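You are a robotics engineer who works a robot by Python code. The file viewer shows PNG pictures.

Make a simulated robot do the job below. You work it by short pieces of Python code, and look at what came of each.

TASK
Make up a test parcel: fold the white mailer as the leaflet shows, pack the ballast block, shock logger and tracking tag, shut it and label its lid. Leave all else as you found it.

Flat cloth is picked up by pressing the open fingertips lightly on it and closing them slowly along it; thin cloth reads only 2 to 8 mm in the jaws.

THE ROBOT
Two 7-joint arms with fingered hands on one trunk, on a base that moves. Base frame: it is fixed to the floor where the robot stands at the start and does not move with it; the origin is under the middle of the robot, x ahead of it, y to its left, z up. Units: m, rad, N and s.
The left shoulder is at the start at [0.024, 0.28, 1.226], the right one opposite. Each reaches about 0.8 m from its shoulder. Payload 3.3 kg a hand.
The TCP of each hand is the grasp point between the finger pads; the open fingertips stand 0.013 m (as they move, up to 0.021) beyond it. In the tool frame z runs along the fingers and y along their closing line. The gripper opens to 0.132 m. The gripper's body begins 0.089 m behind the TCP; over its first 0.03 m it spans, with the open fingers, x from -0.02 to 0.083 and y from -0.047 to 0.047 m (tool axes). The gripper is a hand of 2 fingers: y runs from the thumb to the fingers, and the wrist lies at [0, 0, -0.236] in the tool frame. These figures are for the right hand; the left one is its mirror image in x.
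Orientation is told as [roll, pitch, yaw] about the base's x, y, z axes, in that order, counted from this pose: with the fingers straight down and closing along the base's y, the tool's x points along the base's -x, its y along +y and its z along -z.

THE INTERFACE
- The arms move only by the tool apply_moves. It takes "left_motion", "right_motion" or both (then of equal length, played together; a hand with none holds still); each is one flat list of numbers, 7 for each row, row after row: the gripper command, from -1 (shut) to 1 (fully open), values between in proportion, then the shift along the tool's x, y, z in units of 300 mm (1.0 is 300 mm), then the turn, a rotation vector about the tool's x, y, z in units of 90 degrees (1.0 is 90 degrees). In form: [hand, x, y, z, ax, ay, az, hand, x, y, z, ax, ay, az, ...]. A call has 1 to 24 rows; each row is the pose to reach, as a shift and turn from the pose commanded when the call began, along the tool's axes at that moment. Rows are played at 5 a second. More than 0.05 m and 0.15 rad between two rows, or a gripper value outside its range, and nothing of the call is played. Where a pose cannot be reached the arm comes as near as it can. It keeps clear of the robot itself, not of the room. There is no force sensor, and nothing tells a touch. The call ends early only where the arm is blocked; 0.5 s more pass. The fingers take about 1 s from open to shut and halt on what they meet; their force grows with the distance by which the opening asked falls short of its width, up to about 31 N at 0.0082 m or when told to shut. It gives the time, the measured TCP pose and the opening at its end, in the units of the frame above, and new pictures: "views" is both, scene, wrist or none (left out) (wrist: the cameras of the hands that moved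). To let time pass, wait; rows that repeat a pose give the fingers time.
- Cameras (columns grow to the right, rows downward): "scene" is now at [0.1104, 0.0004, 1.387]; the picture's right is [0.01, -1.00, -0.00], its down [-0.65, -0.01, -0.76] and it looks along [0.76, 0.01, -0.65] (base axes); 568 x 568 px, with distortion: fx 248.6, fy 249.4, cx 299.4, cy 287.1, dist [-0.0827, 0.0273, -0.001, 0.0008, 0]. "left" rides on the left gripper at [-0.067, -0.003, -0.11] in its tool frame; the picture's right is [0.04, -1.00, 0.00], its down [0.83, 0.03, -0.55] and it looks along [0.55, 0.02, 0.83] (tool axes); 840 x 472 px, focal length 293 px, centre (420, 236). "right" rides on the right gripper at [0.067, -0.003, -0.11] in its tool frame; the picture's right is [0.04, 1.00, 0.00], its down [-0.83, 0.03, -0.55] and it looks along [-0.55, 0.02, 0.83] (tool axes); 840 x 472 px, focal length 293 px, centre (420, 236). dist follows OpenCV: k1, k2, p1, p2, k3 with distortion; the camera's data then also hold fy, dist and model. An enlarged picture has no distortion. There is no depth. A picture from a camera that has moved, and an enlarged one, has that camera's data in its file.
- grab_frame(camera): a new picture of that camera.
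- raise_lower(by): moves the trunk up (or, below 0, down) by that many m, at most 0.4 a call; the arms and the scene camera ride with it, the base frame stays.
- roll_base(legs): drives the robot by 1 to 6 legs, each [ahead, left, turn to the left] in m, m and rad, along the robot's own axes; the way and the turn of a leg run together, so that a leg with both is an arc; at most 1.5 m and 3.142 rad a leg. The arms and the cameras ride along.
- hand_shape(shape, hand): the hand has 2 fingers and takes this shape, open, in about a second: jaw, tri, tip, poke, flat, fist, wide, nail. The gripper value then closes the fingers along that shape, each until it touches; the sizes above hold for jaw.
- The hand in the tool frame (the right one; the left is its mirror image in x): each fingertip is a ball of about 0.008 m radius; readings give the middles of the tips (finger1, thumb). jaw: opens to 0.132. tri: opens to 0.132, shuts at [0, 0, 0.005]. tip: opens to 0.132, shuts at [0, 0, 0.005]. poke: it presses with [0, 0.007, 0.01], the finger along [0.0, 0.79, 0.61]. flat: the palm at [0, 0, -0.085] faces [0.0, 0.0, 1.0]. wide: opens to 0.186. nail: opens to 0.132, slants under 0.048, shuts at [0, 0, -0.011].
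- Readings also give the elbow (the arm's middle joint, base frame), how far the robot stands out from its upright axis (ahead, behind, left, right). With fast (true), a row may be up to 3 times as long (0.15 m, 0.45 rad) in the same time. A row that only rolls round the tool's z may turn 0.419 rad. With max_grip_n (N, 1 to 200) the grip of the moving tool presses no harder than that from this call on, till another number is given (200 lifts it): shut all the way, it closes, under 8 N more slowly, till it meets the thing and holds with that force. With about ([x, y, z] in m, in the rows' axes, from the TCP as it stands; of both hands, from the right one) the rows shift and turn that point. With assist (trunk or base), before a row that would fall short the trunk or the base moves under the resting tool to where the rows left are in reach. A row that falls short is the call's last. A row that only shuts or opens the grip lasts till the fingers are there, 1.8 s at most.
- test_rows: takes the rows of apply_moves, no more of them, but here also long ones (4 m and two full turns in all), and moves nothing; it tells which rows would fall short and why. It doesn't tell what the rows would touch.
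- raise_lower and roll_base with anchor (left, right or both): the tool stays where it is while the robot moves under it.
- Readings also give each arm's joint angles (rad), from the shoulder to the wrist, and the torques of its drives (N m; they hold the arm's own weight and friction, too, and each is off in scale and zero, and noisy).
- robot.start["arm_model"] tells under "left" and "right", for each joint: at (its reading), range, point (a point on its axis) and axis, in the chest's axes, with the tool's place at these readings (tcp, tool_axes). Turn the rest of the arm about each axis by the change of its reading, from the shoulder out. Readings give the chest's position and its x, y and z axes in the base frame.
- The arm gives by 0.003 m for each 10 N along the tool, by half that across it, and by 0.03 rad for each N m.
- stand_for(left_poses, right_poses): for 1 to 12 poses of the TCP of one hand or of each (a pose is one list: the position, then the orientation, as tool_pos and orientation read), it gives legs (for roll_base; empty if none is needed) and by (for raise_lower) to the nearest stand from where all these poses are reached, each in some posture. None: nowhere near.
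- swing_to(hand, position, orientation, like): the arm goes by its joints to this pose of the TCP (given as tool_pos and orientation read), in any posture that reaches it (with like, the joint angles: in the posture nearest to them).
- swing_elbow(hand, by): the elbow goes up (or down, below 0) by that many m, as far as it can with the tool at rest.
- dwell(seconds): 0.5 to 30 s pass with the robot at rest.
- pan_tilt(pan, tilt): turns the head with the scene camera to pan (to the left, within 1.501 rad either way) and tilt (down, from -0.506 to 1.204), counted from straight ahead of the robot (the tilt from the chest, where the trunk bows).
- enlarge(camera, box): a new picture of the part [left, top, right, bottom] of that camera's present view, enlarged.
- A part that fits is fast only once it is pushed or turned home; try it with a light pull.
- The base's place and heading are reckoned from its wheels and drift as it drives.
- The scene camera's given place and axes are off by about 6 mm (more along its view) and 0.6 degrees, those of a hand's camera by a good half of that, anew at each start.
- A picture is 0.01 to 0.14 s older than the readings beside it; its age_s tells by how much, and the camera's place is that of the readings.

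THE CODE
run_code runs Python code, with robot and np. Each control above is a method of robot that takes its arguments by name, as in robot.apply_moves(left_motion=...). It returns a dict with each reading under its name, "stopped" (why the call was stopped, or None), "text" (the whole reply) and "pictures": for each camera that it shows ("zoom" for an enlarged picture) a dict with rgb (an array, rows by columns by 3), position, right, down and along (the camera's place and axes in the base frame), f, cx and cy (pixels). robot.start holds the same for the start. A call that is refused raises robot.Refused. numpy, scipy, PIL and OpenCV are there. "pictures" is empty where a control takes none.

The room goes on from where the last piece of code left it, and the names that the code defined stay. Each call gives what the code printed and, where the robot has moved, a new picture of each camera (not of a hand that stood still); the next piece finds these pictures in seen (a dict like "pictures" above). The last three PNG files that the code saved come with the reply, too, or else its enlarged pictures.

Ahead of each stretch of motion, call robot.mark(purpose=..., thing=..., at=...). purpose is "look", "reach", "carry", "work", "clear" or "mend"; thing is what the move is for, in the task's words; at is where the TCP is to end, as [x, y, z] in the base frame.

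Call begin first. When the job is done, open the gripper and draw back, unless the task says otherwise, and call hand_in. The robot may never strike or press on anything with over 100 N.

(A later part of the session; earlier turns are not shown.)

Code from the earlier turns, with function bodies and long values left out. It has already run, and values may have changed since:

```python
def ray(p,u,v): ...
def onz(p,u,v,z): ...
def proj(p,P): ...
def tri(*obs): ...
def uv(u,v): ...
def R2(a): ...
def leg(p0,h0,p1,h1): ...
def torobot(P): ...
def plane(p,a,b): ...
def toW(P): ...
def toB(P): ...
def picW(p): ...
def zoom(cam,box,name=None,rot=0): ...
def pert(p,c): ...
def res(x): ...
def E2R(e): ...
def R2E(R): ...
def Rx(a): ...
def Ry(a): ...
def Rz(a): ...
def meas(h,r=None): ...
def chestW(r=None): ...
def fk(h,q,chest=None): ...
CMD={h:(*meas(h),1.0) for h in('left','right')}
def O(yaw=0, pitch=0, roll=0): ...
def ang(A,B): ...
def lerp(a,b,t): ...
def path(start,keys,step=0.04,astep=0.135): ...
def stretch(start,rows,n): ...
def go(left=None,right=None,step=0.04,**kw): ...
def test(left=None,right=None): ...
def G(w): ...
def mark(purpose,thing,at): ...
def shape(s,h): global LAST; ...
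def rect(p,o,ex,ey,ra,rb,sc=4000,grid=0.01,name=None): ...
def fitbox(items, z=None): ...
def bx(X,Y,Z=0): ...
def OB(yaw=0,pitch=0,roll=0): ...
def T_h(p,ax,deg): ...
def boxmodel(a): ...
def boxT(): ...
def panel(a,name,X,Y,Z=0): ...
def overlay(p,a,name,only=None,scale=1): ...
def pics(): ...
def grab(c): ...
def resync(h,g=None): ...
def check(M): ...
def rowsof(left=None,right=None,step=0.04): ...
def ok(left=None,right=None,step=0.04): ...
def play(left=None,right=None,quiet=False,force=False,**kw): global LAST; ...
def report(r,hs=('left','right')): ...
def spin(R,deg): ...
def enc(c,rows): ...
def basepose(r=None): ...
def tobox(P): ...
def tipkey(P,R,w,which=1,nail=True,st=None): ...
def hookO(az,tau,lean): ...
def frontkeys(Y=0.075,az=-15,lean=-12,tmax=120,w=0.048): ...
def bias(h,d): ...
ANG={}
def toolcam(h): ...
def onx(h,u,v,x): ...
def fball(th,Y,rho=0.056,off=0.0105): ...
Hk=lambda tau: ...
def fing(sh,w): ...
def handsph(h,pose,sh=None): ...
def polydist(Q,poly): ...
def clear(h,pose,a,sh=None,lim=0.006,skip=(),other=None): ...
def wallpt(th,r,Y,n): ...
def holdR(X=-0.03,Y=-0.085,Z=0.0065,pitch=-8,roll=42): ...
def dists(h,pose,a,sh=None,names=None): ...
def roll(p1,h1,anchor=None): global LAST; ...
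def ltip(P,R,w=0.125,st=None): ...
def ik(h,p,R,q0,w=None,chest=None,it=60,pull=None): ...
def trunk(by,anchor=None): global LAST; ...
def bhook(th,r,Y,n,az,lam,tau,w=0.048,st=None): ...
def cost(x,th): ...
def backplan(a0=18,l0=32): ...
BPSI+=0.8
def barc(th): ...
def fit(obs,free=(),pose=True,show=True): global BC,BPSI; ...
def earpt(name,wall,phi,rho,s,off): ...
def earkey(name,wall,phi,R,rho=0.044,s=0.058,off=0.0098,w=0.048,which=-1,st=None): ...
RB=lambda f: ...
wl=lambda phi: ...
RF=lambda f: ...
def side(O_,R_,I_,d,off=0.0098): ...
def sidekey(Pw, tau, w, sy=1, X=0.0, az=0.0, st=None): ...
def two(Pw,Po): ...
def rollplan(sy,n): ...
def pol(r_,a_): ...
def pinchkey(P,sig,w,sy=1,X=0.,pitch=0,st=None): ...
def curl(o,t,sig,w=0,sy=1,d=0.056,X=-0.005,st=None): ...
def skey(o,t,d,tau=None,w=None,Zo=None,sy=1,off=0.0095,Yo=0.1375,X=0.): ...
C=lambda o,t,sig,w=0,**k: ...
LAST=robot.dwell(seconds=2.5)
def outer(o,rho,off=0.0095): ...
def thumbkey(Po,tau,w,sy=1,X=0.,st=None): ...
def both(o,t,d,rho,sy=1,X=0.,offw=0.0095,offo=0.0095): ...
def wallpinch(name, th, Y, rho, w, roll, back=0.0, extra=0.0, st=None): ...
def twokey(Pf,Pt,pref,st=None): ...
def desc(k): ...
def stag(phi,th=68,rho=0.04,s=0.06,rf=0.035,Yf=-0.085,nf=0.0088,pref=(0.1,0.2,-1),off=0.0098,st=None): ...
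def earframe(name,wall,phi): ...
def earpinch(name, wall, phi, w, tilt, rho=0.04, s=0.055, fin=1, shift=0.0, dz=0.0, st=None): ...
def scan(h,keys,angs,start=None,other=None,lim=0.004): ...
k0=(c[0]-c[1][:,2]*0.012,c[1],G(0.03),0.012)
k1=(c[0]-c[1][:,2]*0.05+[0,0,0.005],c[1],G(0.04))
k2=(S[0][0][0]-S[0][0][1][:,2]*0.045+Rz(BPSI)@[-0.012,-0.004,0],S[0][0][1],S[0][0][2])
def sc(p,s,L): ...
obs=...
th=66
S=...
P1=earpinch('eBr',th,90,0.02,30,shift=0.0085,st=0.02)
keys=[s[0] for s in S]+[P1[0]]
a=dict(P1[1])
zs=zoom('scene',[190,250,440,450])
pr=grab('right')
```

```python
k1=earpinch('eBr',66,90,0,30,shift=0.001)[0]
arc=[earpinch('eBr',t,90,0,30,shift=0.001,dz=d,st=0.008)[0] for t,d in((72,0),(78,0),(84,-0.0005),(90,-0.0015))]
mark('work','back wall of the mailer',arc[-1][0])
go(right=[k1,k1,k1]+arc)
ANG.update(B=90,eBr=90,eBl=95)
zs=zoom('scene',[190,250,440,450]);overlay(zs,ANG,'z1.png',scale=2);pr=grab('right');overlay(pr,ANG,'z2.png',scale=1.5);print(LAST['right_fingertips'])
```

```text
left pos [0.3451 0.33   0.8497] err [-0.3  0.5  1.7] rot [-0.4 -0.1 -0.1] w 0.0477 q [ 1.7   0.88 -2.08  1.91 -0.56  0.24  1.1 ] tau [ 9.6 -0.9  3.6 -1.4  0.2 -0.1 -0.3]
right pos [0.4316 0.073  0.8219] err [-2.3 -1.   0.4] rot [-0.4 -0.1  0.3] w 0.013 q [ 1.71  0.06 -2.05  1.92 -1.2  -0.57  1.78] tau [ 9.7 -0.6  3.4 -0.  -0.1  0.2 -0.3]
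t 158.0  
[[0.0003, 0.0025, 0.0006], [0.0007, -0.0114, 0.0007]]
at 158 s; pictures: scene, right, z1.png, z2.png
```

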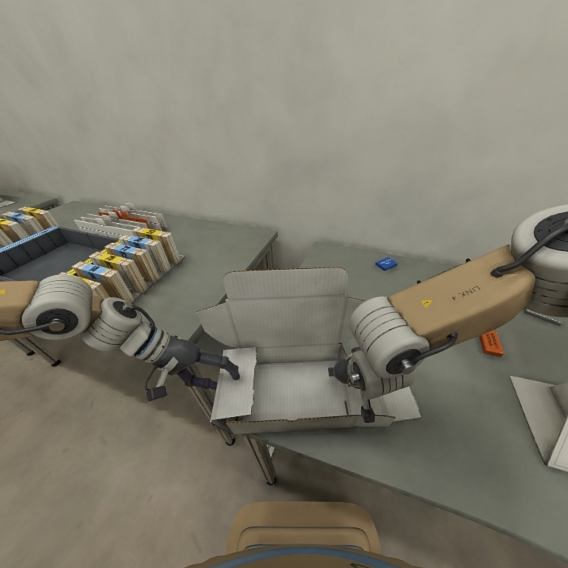

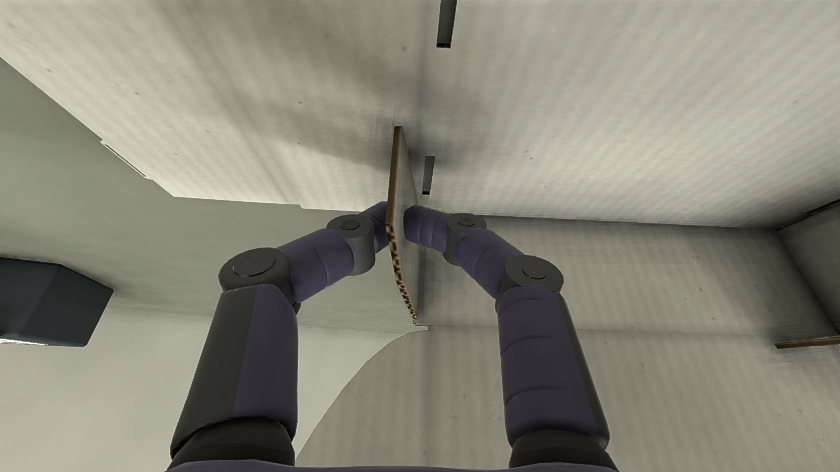

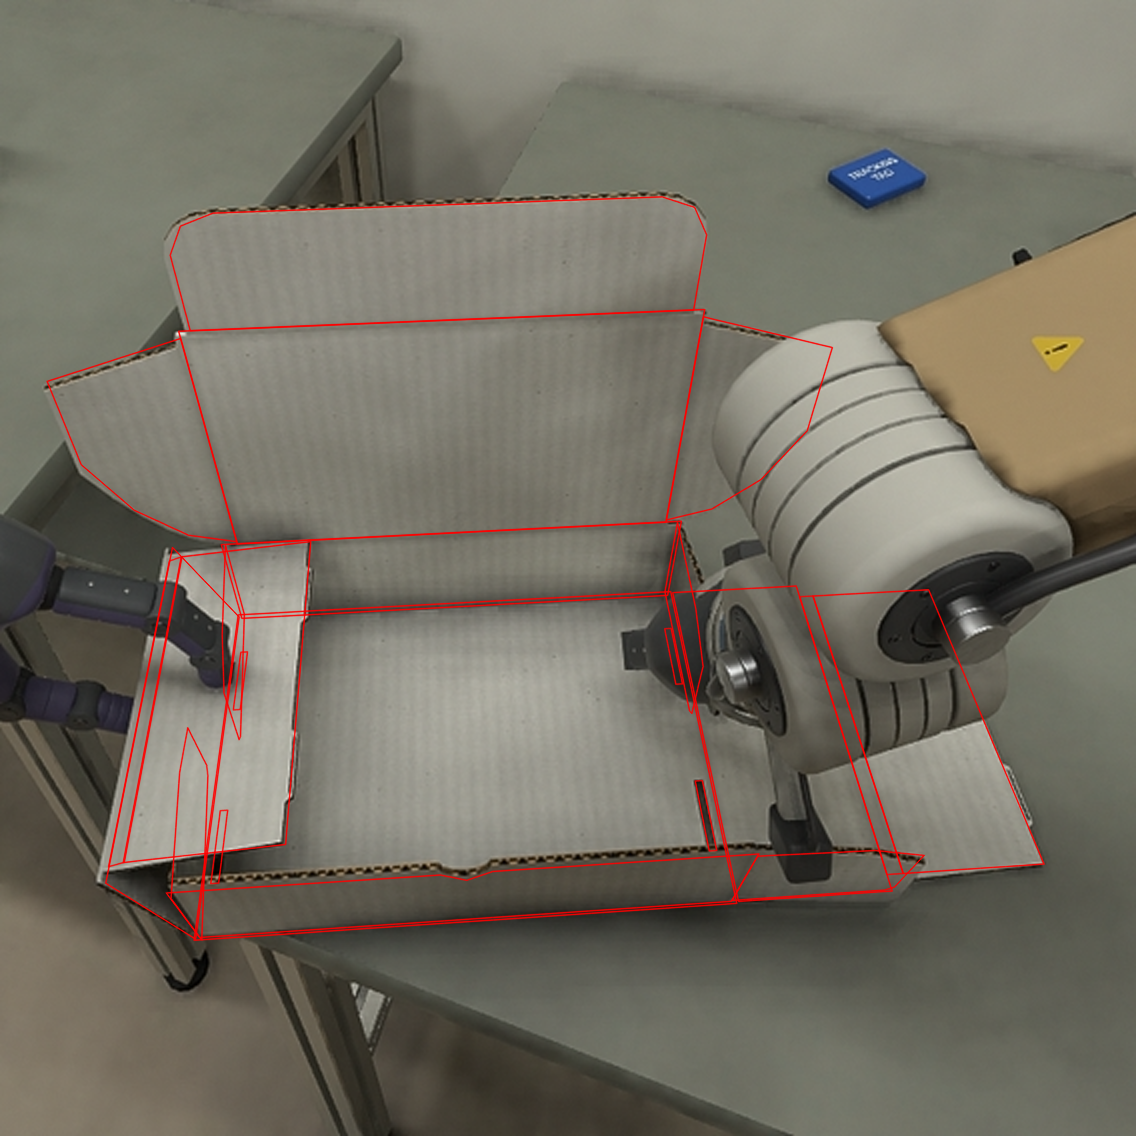

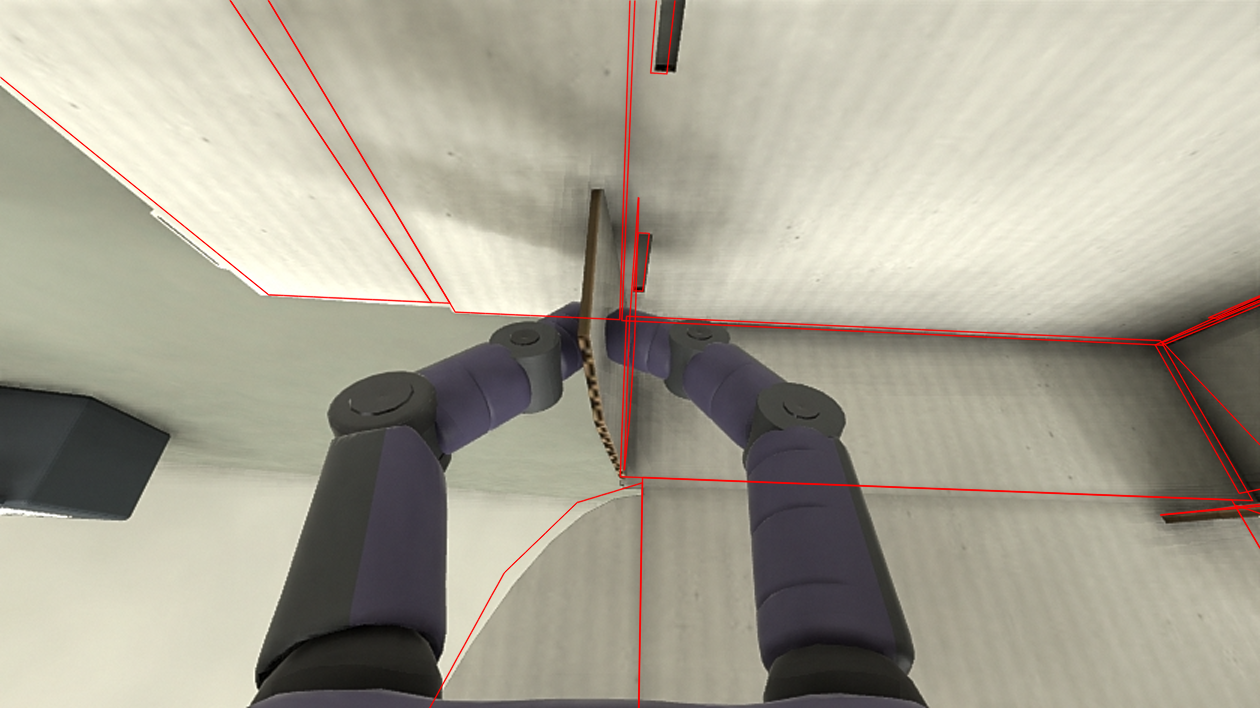

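```python
z1=zoom('right',[720,170,840,370]);overlay(z1,ANG,'z1.png',only=['eBl','base','Il','sbl'])
pl=grab('left');overlay(pl,ANG,'z2.png',scale=1.5)
z3=zoom('scene',[205,335,285,435],'z3.png')
```

```text
at 158 s; pictures: z1.png, z2.png, z3.png
```

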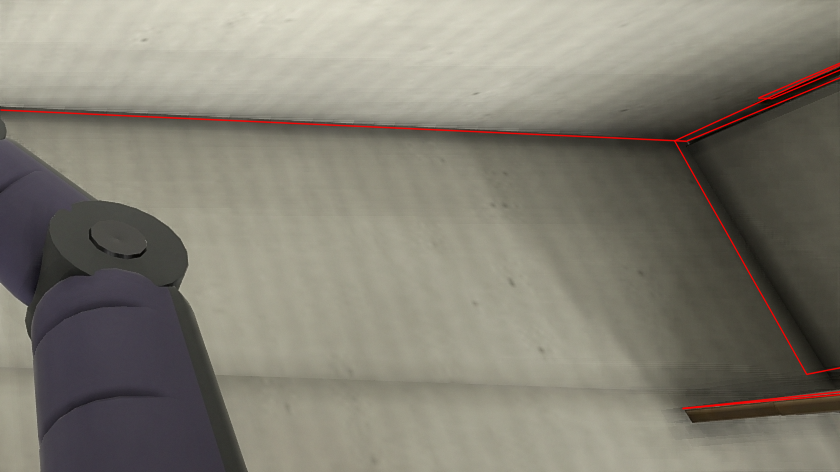

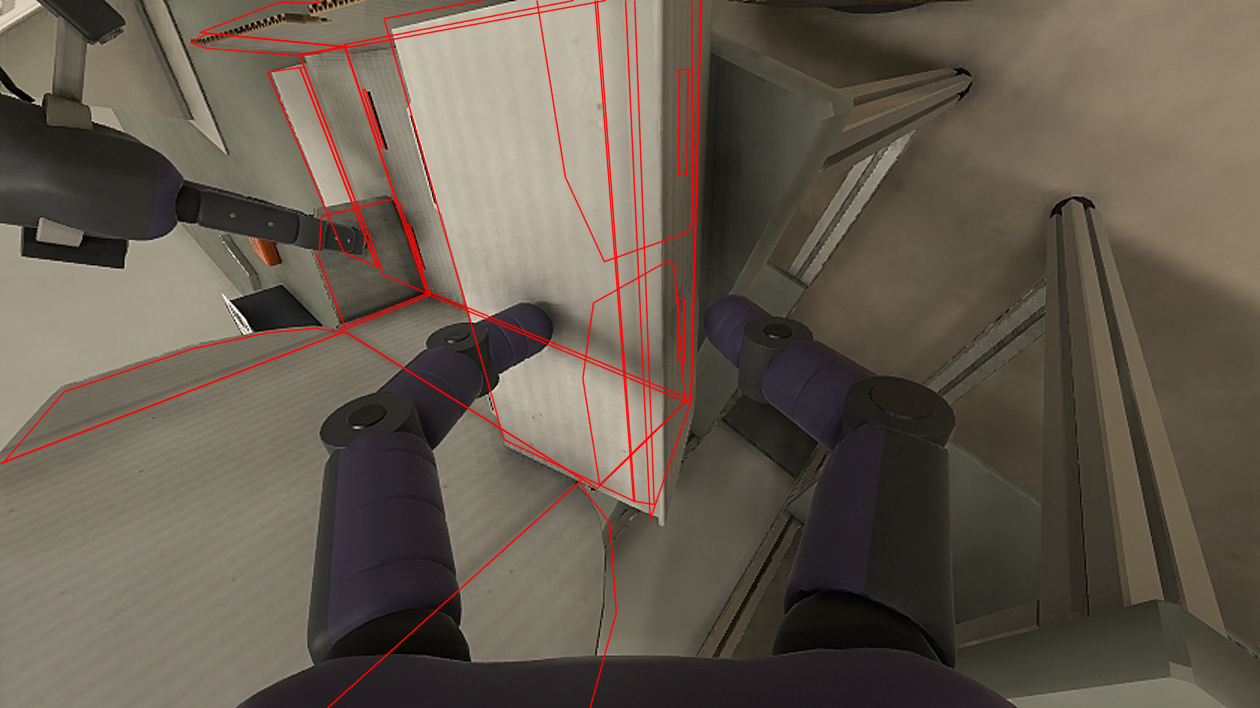

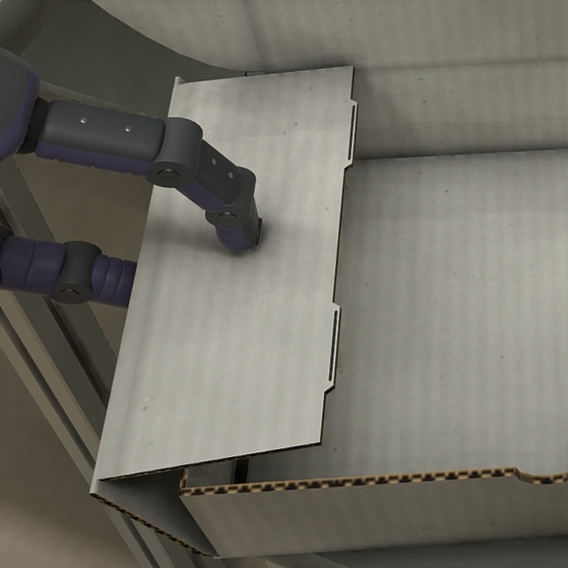

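```python
def RI(t): 
    r=min(t*0.83,88) if t<106 else min(90,88+(t-106)*0.03);return r,t-r
def both(o,t,d,rho,sy=1,X=0.,offw=0.0095,offo=0.0095,st=None):
    Pw=side(o,*RI(t),d,offw);tau,w=two(Pw,outer(o,rho,offo));return sidekey(Pw,tau,w,sy,X,st=st)
def angs(o,t,n='l'):
    a=dict(ANG);a['O'+n]=o;a['R'+n],a['I'+n]=RI(t);return a
ANG.update(eBl=86,eBr=83,eFl=86,F=85)
print(*desc(CMD['left']),clear('left',meas('left')+(CMD['left'][2],),ANG))
seq=[(78,99,.036,.05),(86,94,.042,.048),(89,100,.045,.047),(89.5,115,.045,.045),(89.5,130,.045,.043),(89.5,145,.045,.04),(89.5,160,.045,.036),(90,172,.045,.032),(90,180,.045,.03)]
LK=[both(*s,st=0.01) for s in seq]
scan('left',LK,[dict(angs(*s[:2]),_end=1) for s in seq]);print(ok(left=LK))
```

```text
box [0.003 0.146 0.067] z [-0.01 -0.61 -0.79] yaw 179 w 0.047 {'Il': 'ftip+0o'}
0 2 box [-0.     0.127  0.069] z [-0.   -0.64 -0.77] yaw 180 w 0.045 [{'Ol': 'ttip-0o', 'Il': 'ftip-0o'}]
1 2 box [-0.     0.114  0.069] z [ 0.   -0.56 -0.83] yaw 180 w 0.052 [{'eBl': 'ttip+3o', 'Ol': 'ttip-0o', 'Il': 'ftip-0o'}]
2 2 box [-0.     0.108  0.065] z [ 0.   -0.44 -0.9 ] yaw 180 w 0.053 [{'eBl': 'ttip+2o', 'Ol': 'ttip-0o', 'Il': 'ftip-0o'}]
3 2 box [0.    0.108 0.058] z [ 0.   -0.3  -0.95] yaw 180 w 0.049 [{'eBl': 'ttip+1o', 'Ol': 'ttip-0o', 'Il': 'ftip-0o'}]
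4 1 box [0.    0.109 0.051] z [-0.   -0.17 -0.99] yaw 180 w 0.042 [{'eBl': 'ttip+1o', 'Ol': 'ttip-0o', 'Il': 'ftip+0o'}]
5 1 box [0.    0.112 0.045] z [ 0.   -0.06 -1.  ] yaw 180 w 0.035 [{'eFl': 'ttip+4o', 'eBl': 'ttip+1o', 'Ol': 'ttip-1o', 'Il': 'ftip-0o'}]
6 1 box [-0.     0.116  0.039] z [ 0.    0.01 -1.  ] yaw 180 w 0.025 [{'eFl': 'ttip+3o', 'eBl': 'ttip+1o', 'Ol': 'ttip-1o', 'Il': 'ftip-0o'}]
7 1 box [-0.     0.12   0.035] z [ 0.    0.04 -1.  ] yaw 180 w 0.017 [{'eFl': 'ttip+3o', 'eBl': 'ttip+1o', 'Ol': 'ttip-1o', 'Il': 'ftip-1o'}]
8 1 box [0.    0.123 0.033] z [ 0.    0.04 -1.  ] yaw 180 w 0.011 [{'eFl': 'ttip+3o', 'eBl': 'ttip+1o', 'Ol': 'ttip-1o', 'Il': 'ftip-1o'}]
True
at 158 s; pictures: scene
```

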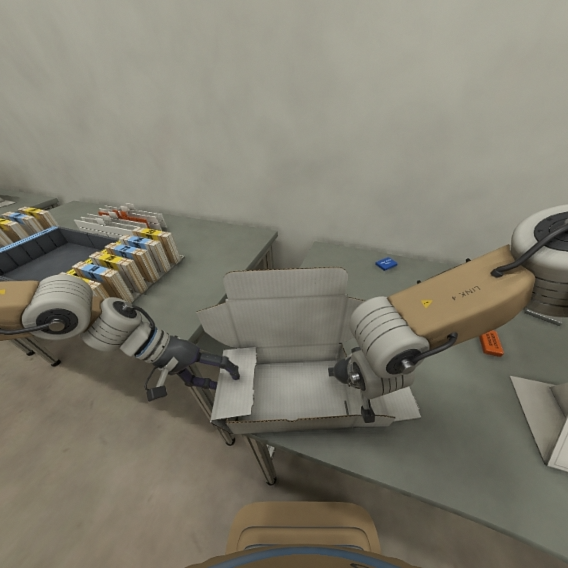

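```python
mark('work','left side wall of the mailer',LK[3][0])
go(left=LK[:4])
a=angs(89.5,115)
zs=zoom('scene',[200,330,300,440]);overlay(zs,a,'z1.png',scale=1.5);pl=grab('left');overlay(pl,a,'z2.png',scale=1.2);print(LAST['left_fingertips'])
z1=zoom('right',[720,170,840,370],'z3.png')
```

```text
left pos [0.3535 0.2902 0.8479] err [ 2.  -1.4  8.9] rot [-2.1 -0.8 -0.4] w 0.048 q [ 1.8   0.52 -2.03  1.9  -0.84  0.09  1.44] tau [ 5.7 -0.3 -1.1 -2.8 -1.7 -0.9 -0.4]
right pos [0.4333 0.0731 0.8221] err [-0.6 -0.9  0.6] rot [-0.6 -0.1  0. ] w 0.0129 q [ 1.71  0.06 -2.06  1.92 -1.2  -0.57  1.78] tau [ 8.5 -0.9  4.   1.   0.8  0.5 -0.4]
t 160.1  
[[-0.0002, 0.0294, 0.0021], [0.0, -0.0299, 0.0041]]
at 160 s; pictures: scene, left, z1.png, z2.png, z3.png
```

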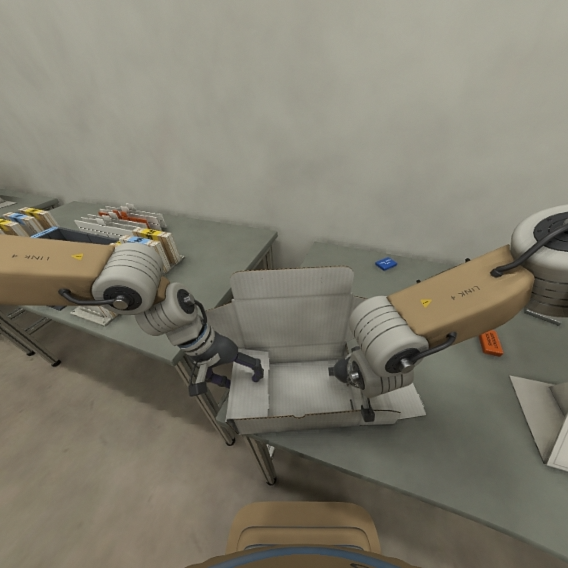

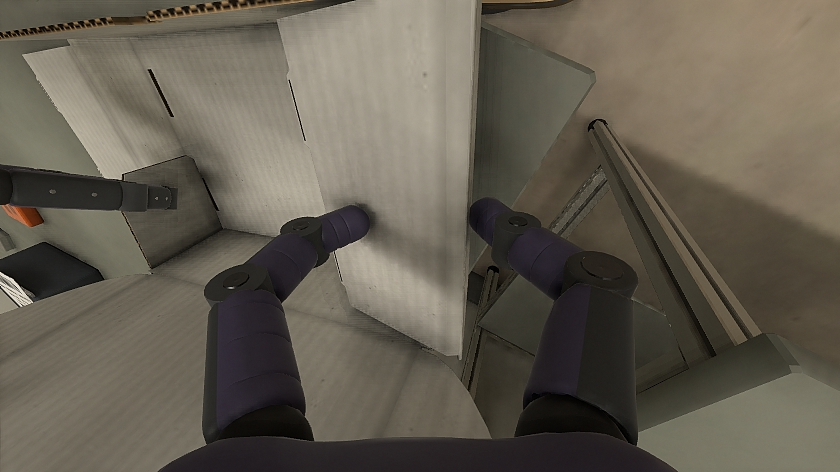

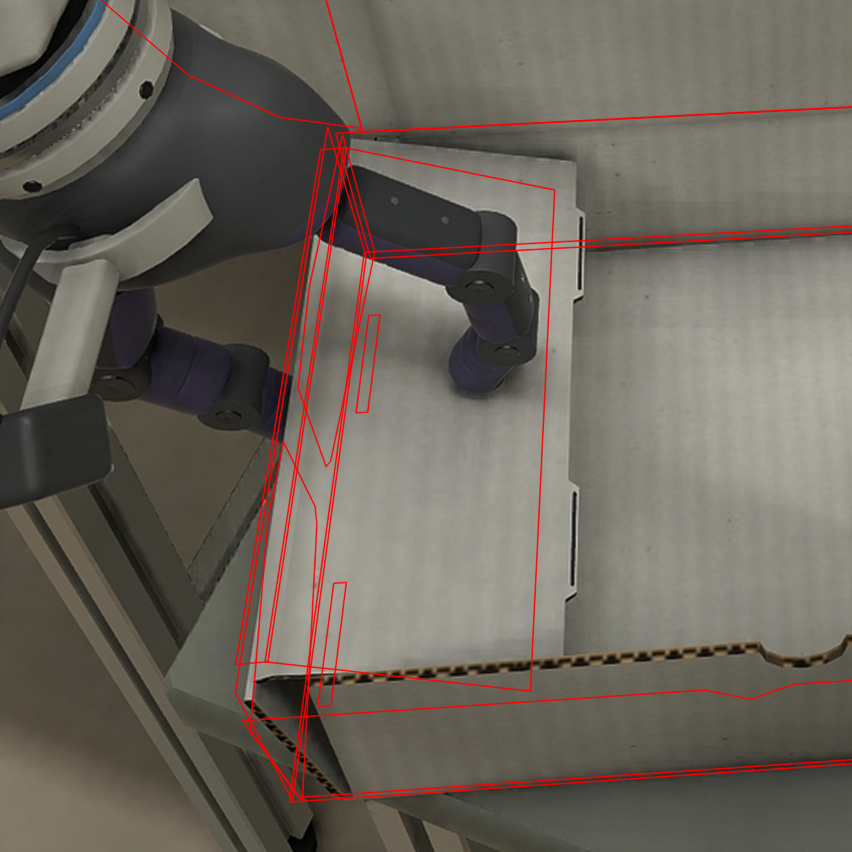

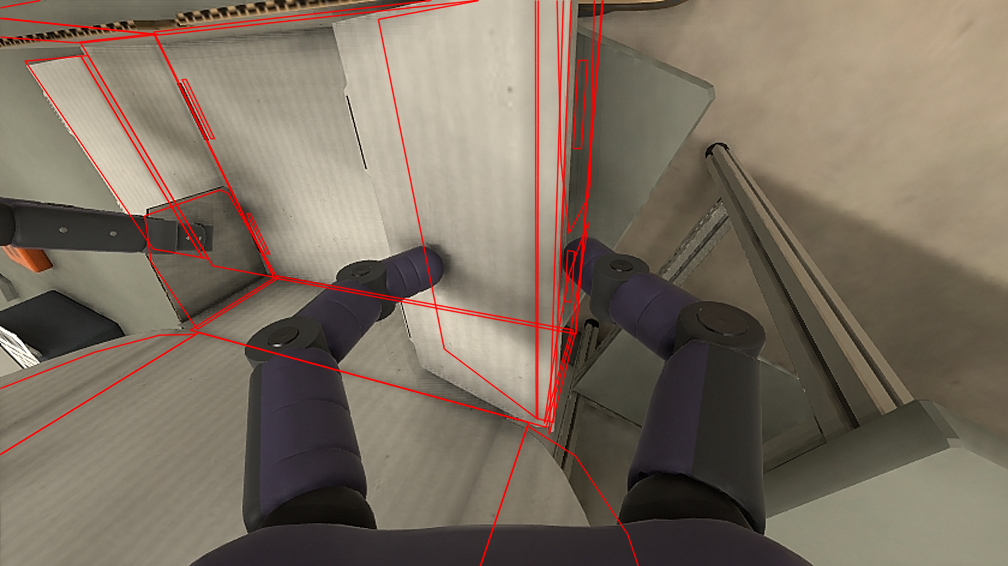

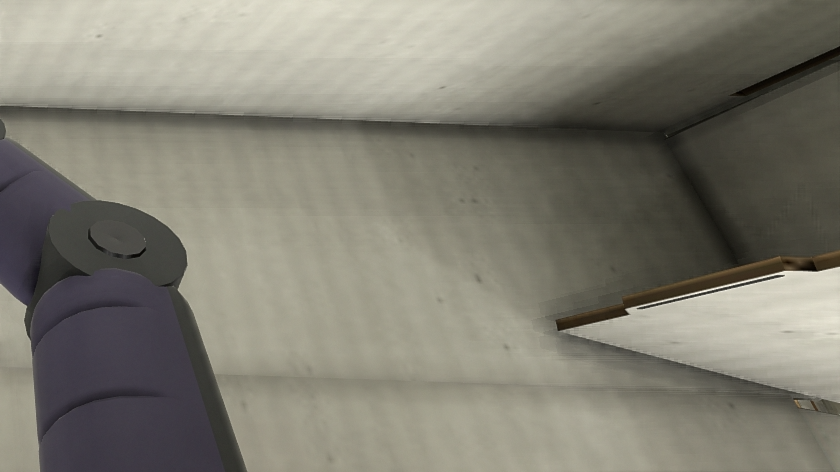

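```python
ANG.update(Ol=81,Rl=88,Il=26,F=92)
zs=zoom('scene',[205,290,435,450]);overlay(zs,ANG,'z1.png',scale=2);pr=grab('right');overlay(pr,ANG,'z2.png',scale=1.5);overlay(pl,ANG,'z3.png',scale=1.5)
```

```text
at 160 s; pictures: z1.png, z2.png, z3.png
```

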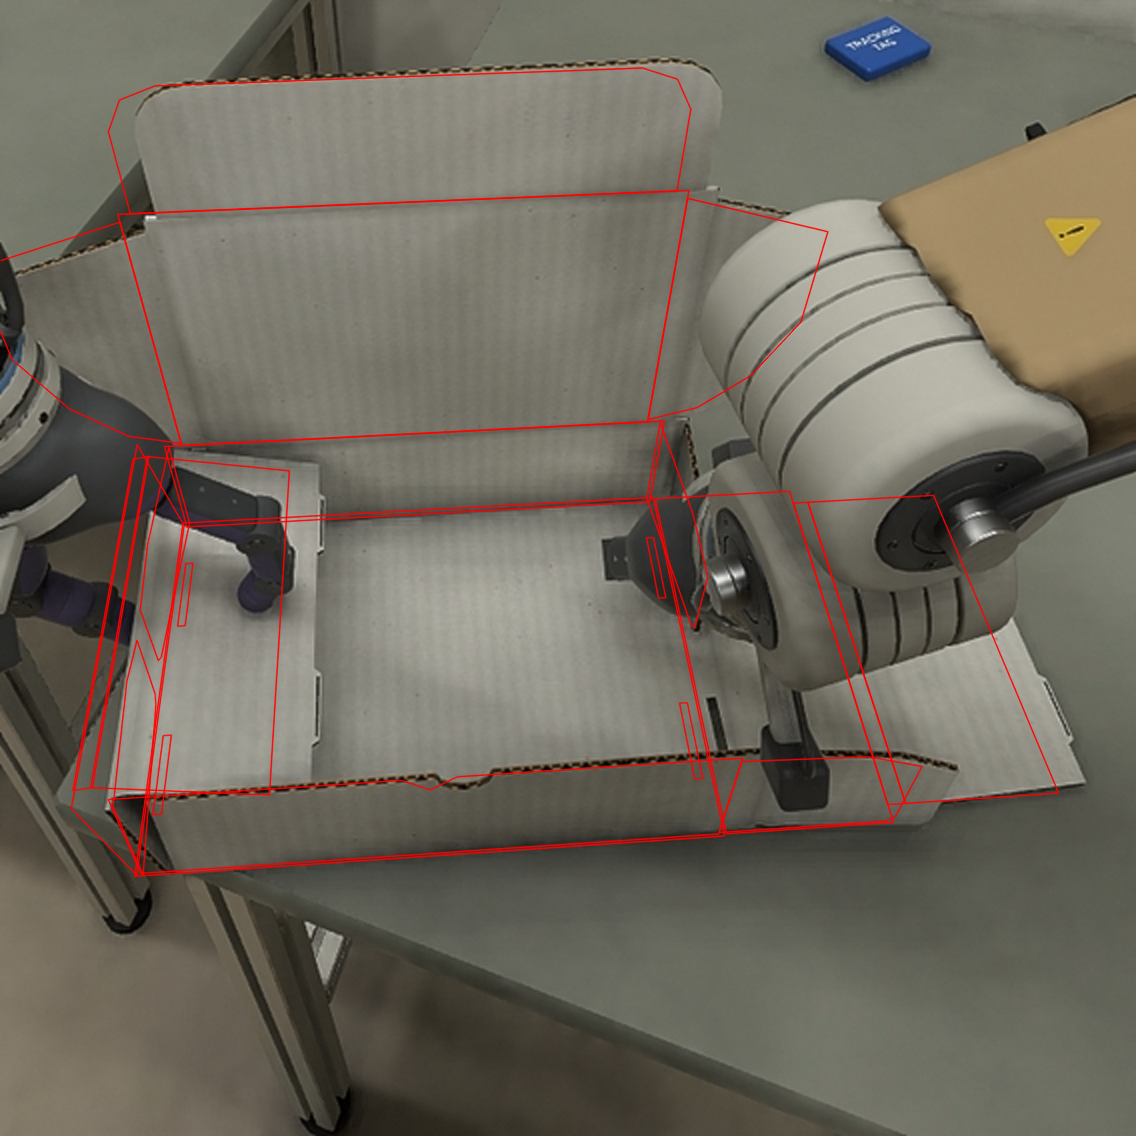

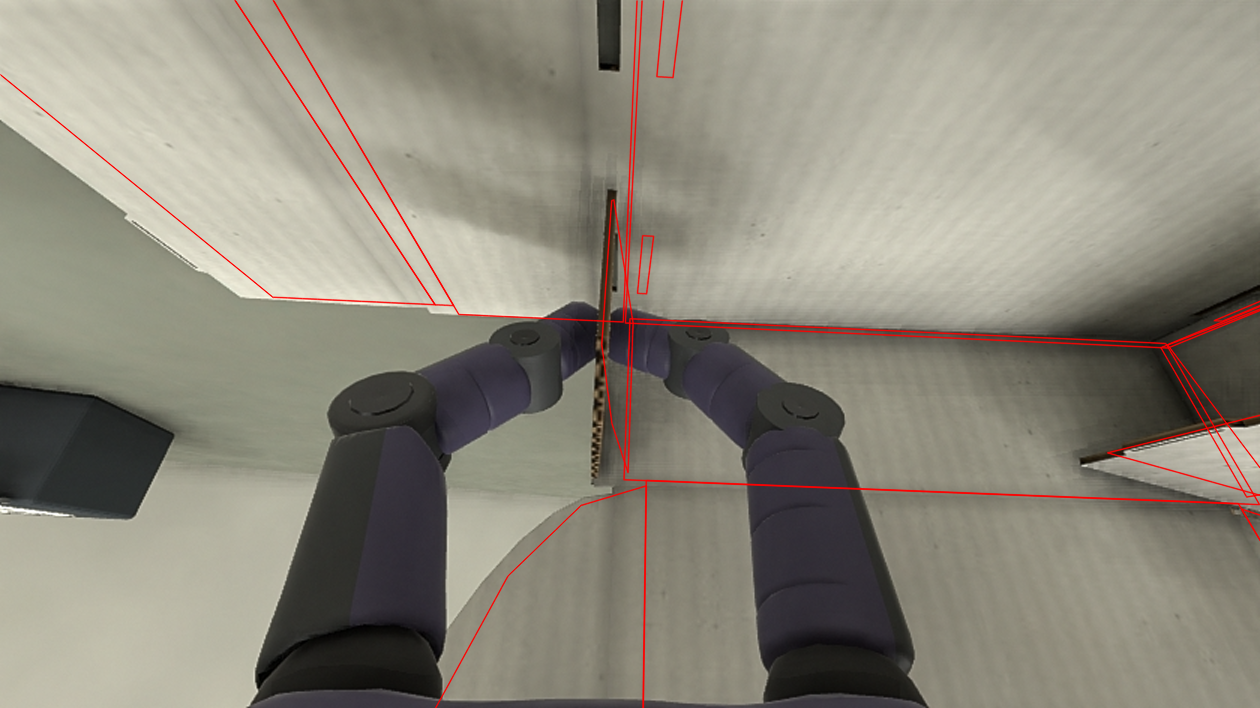

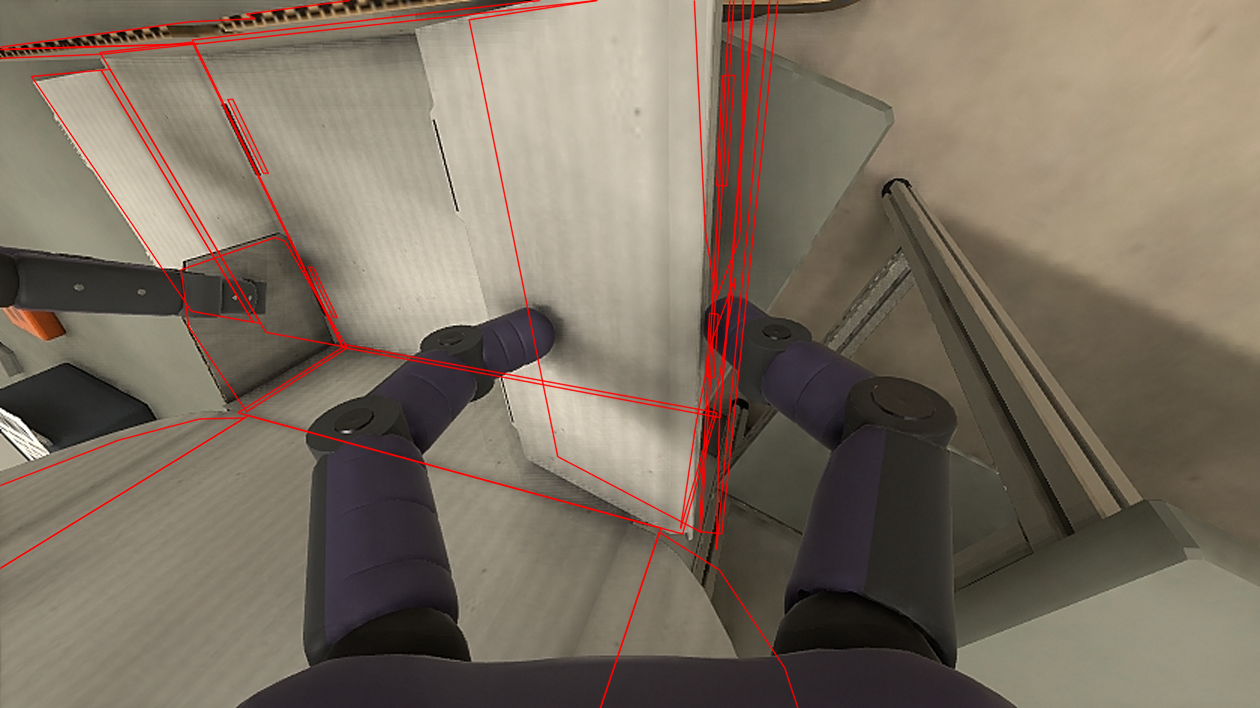

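```python
obs=sc(zs,2,[(1085,784,'Ir',-.0764,-.279),(712,698,'base',-.0265,-.1203),(106,808,'Ol',-.0837,.2015,-.0015),(168,872,'base',-.0845,.1265,-.003),(687,419,'B',.156,-.1245),(145,795,'F',-.156,.1245),(319,465,'Il',.0764,.279,-.003),(957,768,'eFr',-.138,-.2017)])
obs+=sc(pr,1.5,[(242,296,'Ir',.0764,-.279),(609,70,'base',-.0265,-.1203),(1082,465,'Il',.0764,.279,-.003),(613,191,'eBr',.088,-.2017,-.0015),(1155,340,'base',.0845,.1245)])
obs+=sc(pl,1.5,[(416,30,'Il',-.0764,.279,-.003),(529,460,'Il',.0764,.279,-.003),(690,538,'Ol',.0837,.2015,-.0015),(224,104,'base',-.0604,-.1203),(258,174,'base',-.0265,-.1203)])
fit(obs,free=('B','F','Ol','Il','eBr'))
print(tobox(meas('left')[0]),tobox(meas('right')[0]))
def tips(h):
    p,R=meas(h);return [tobox(p+R@np.array(t)).round(4) for t in LAST[h+'_fingertips']]
print(tips('left'),tips('right'))
```

```text
BC [0.3801 0.1757] yaw 14.25 {'B': 90.2, 'F': 91.1, 'Ol': 82.1, 'Il': 22.8, 'eBr': 93.7} res [1.2 0.8 0.8 1.4 1.1 1.7 1.4 2.2 0.4 0.6 1.3 0.1 2.  0.3 0.9 0.5 0.4 0.6] 
cam [[-0.8  0.3  0.6  1.   0.5  2. ]
 [ 2.   1.4 -1.   1.7 -2.3 -4.3]
 [-1.2 -1.7  1.3 -3.1 -0.5  0.7]]
[0.0023 0.1175 0.0669] [ 0.0262 -0.1126  0.0411]
[array([0.0017, 0.0891, 0.0748]), array([0.0027, 0.1443, 0.053 ])] [array([ 0.0263, -0.1101,  0.0404]), array([ 0.0259, -0.124 ,  0.0403])]
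at 160 s; pictures: none, as the robot has not moved
```

```python
c=CMD['right'];kr=(c[0]+[0,0,-0.006]+Rz(BPSI)@[0.001,-0.003,0],c[1],-1,0.004)
seq=[(82,104,.045,.052),(83,99,.046,.051),(88,94,.047,.05),(92.5,91,.047,.05)]
LK=[both(*s,st=0.01,X=0.004) for s in seq]
scan('left',LK,[dict(angs(*s[:2]),_end=1) for s in seq])
mark('work','left side wall of the mailer',LK[-1][0])
go(left=LK,right=[kr,kr,kr,kr])
a=angs(90,93)
zs=zoom('scene',[205,330,305,440]);overlay(zs,a,'z1.png',scale=1.5);pl=grab('left');overlay(pl,a,'z2.png',scale=1.2);print(tips('left'),tips('right'))
pr=grab('right');overlay(pr,a,'z3.png',scale=1.2)
```

```text
0 2 box [0.004 0.116 0.068] z [-0.   -0.44 -0.9 ] yaw 180 w 0.05 [{'Ol': 'ttip-0o', 'Il': 'ftip-0o'}]
1 1 box [0.004 0.115 0.069] z [ 0.   -0.49 -0.87] yaw 180 w 0.053 [{'eBl': 'ttip+4o', 'Ol': 'ttip-0o', 'Il': 'ftip-0o'}]
2 1 box [0.004 0.109 0.07 ] z [ 0.   -0.47 -0.88] yaw 180 w 0.056 [{'eBl': 'ttip-0o', 'Ol': 'ttip-1o', 'Il': 'ftip-0o'}]
3 1 box [0.004 0.104 0.069] z [ 0.   -0.44 -0.9 ] yaw 180 w 0.057 [{'eFl': 'ttip+3o', 'eBl': 'ttip-4o', 'Ol': 'ttip-1o', 'Il': 'ftip-0o'}]
left pos [0.3576 0.2795 0.8498] err [-0.9  2.1 -0.6] rot [ 0.4  0.1 -0.2] w 0.0635 q [ 1.78  0.56 -2.05  1.91 -0.73  0.09  1.41] tau [13.  -2.   7.6 -0.9  2.7  0.2 -0.3]
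right pos [0.4327 0.0705 0.8218] err [-2.9 -0.9  6.3] rot [-0.5 -0.3  0.2] w 0.0135 q [ 1.71  0.07 -2.07  1.92 -1.18 -0.58  1.77] tau [ 4.6 -0.4  1.3  0.8  0.8  1.3 -0.4]
t 162.0  
[array([0.0036, 0.0711, 0.0801]), array([0.004 , 0.1429, 0.0458])] [array([ 0.025 , -0.1125,  0.0401]), array([ 0.0253, -0.1245,  0.0403])]
at 162 s; pictures: scene, left, z1.png, z2.png, z3.png
```

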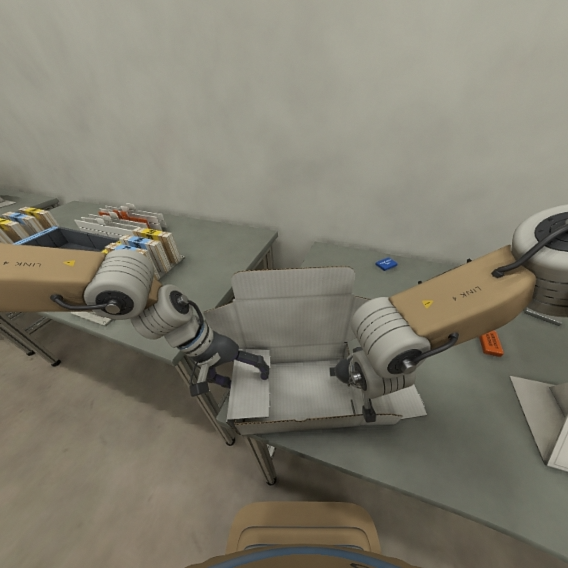

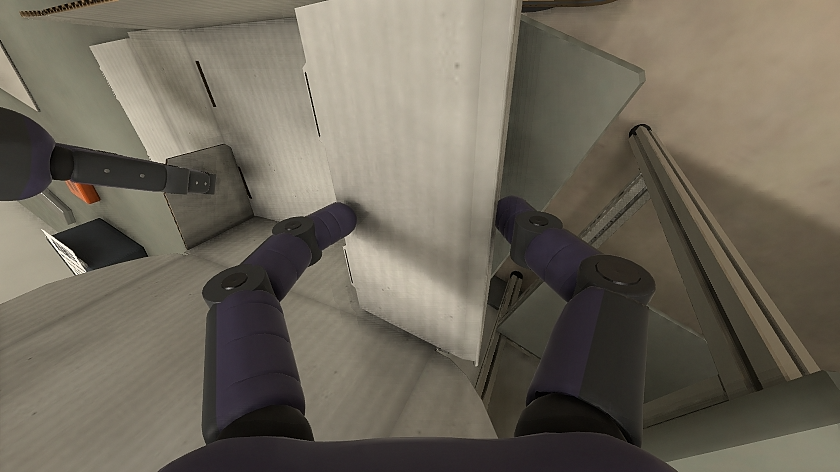

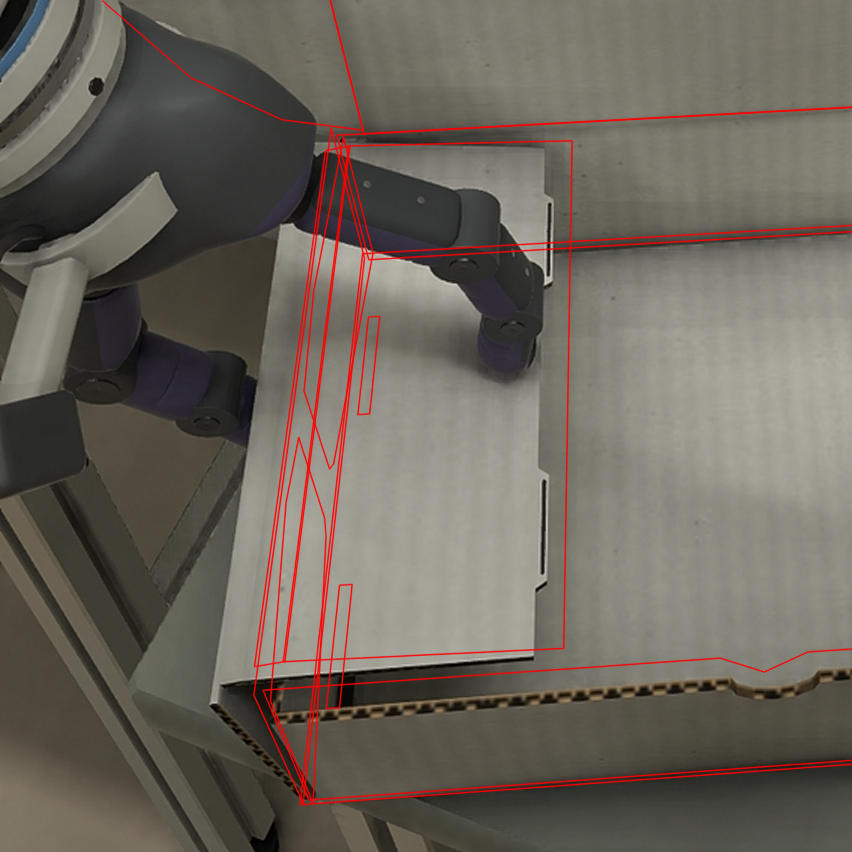

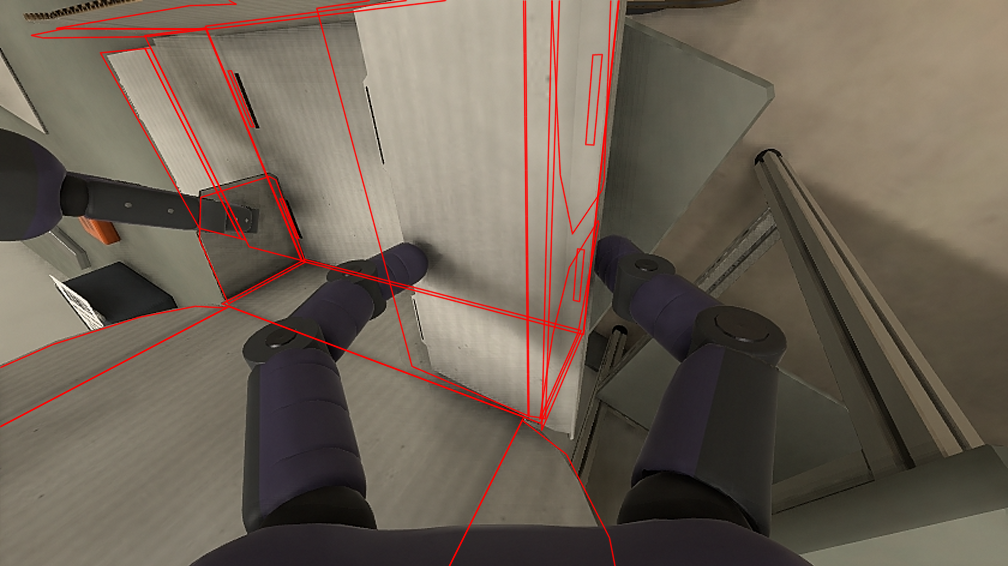

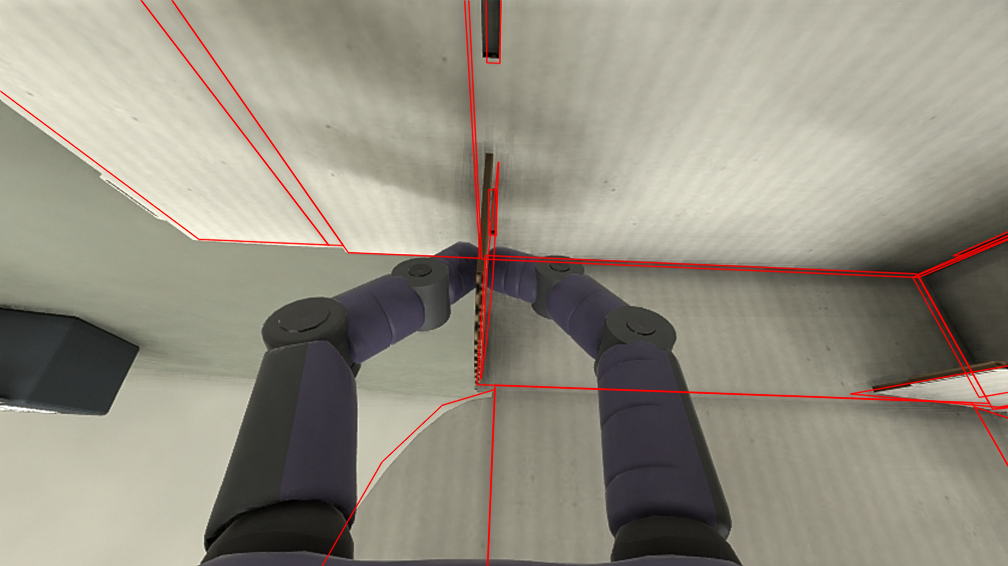

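```python
print(LAST['left_fingertips'])
z1=zoom('left',[400,290,540,390],'z1.png');z2=zoom('right',[760,260,840,370],'z2.png');z3=zoom('scene',[218,400,262,444],'z3.png')
```

```text
[[0.0001, 0.0364, 0.0048], [0.0003, -0.0431, 0.005]]
at 162 s; pictures: z1.png, z2.png, z3.png
```

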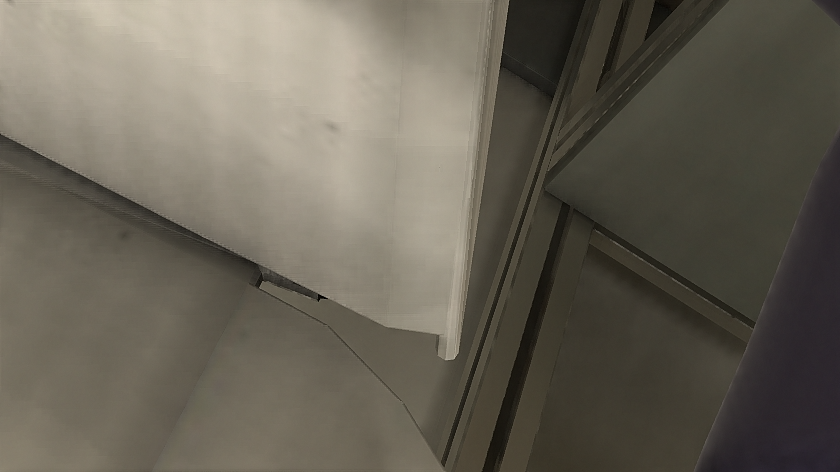

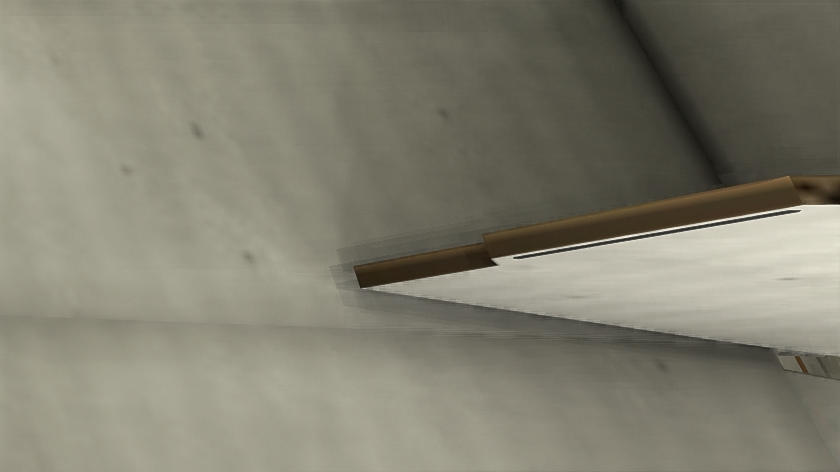

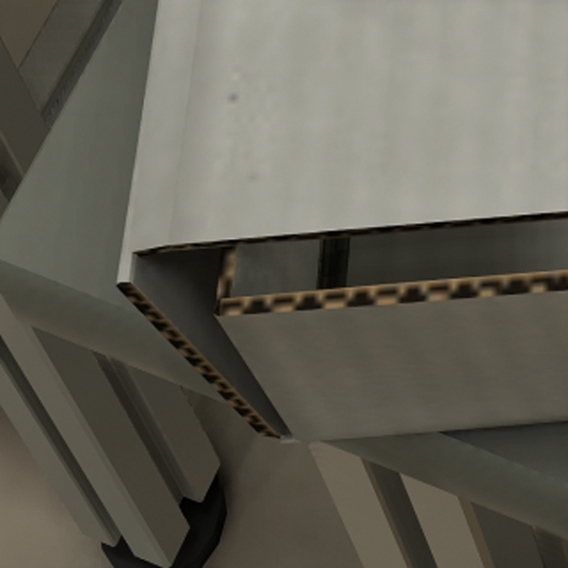

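```python
def jac(h,q):
    p,R,pts,axs=fk(h,q);return np.array([np.cross(a,p-o) for a,o in zip(axs,pts)])@Rz(BPSI)
J=jac('left',LAST['left_joint angles']);print(J.round(3))
now=np.array(LAST['left_joint torques']);prev=np.array([5.7,-0.3,-1.1,-2.8,-1.7,-0.9,-0.4])
print('change of the force the arm exerts (box axes)',np.linalg.lstsq(J,now-prev,rcond=None)[0])
Jr=jac('right',LAST['right_joint angles']);print('right',np.linalg.lstsq(Jr,np.array(LAST['right_joint torques'])-np.array([9.7,-0.6,3.4,0,-0.1,0.2,-0.3]),rcond=None)[0])
```

```text
[[ 0.321 -0.024  0.35 ]
 [ 0.183  0.274  0.029]
 [ 0.122 -0.33   0.324]
 [-0.418 -0.082 -0.011]
 [ 0.047 -0.273  0.13 ]
 [-0.234 -0.033  0.015]
 [ 0.    -0.     0.   ]]
change of the force the arm exerts (box axes) [-3.6658 -5.5057 23.2024]
right [  0.9515   0.7955 -13.2971]
at 162 s; pictures: none, as the robot has not moved
```

```python
c=CMD['right'];kr=(c[0]+[0,0,-0.0025],c[1],-1,0.004)
LK=[both(90,94,.048,.049,X=0.004,offo=0.003,st=0.004),both(90,98,.048,.048,X=0.004,offo=-0.001,st=0.004)]
mark('work','left side wall of the mailer',LK[-1][0])
go(left=LK,right=[kr,kr,kr])
a=angs(90,98)
zs=zoom('scene',[205,330,305,440]);overlay(zs,a,'z1.png',scale=1.5);pl=grab('left');overlay(pl,a,'z2.png',scale=1.2);print(tips('left'),tips('right'),LAST['left_fingertips'],desc(LK[-1]))
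```

```text
left pos [0.3596 0.2787 0.8457] err [ 0.4  4.3 -1.3] rot [0.2 0.4 0. ] w 0.0451 q [ 1.75  0.59 -2.04  1.9  -0.69  0.09  1.38] tau [12.4 -2.8  8.3 -1.6  3.4  0.  -0.3]
right pos [0.4342 0.0714 0.8207] err [-1.3  0.   7.7] rot [-0.4 -0.4 -0.1] w 0.0136 q [ 1.71  0.07 -2.07  1.92 -1.18 -0.58  1.77] tau [ 1.4 -2.3  0.9  1.7  1.4  2.2 -0.4]
t 163.3  
[array([0.0053, 0.0855, 0.072 ]), array([0.0051, 0.1346, 0.0445])] [array([ 0.0268, -0.112 ,  0.039 ]), array([ 0.027 , -0.124 ,  0.0392])] [[-0.0002, 0.0205, 0.0026], [-0.0002, -0.0358, 0.0039]] ('box', array([0.004, 0.101, 0.066]), 'z', array([ 0.  , -0.47, -0.88]), 'yaw', 180, 'w', np.float64(0.047))
at 163 s; pictures: scene, left, z1.png, z2.png
```

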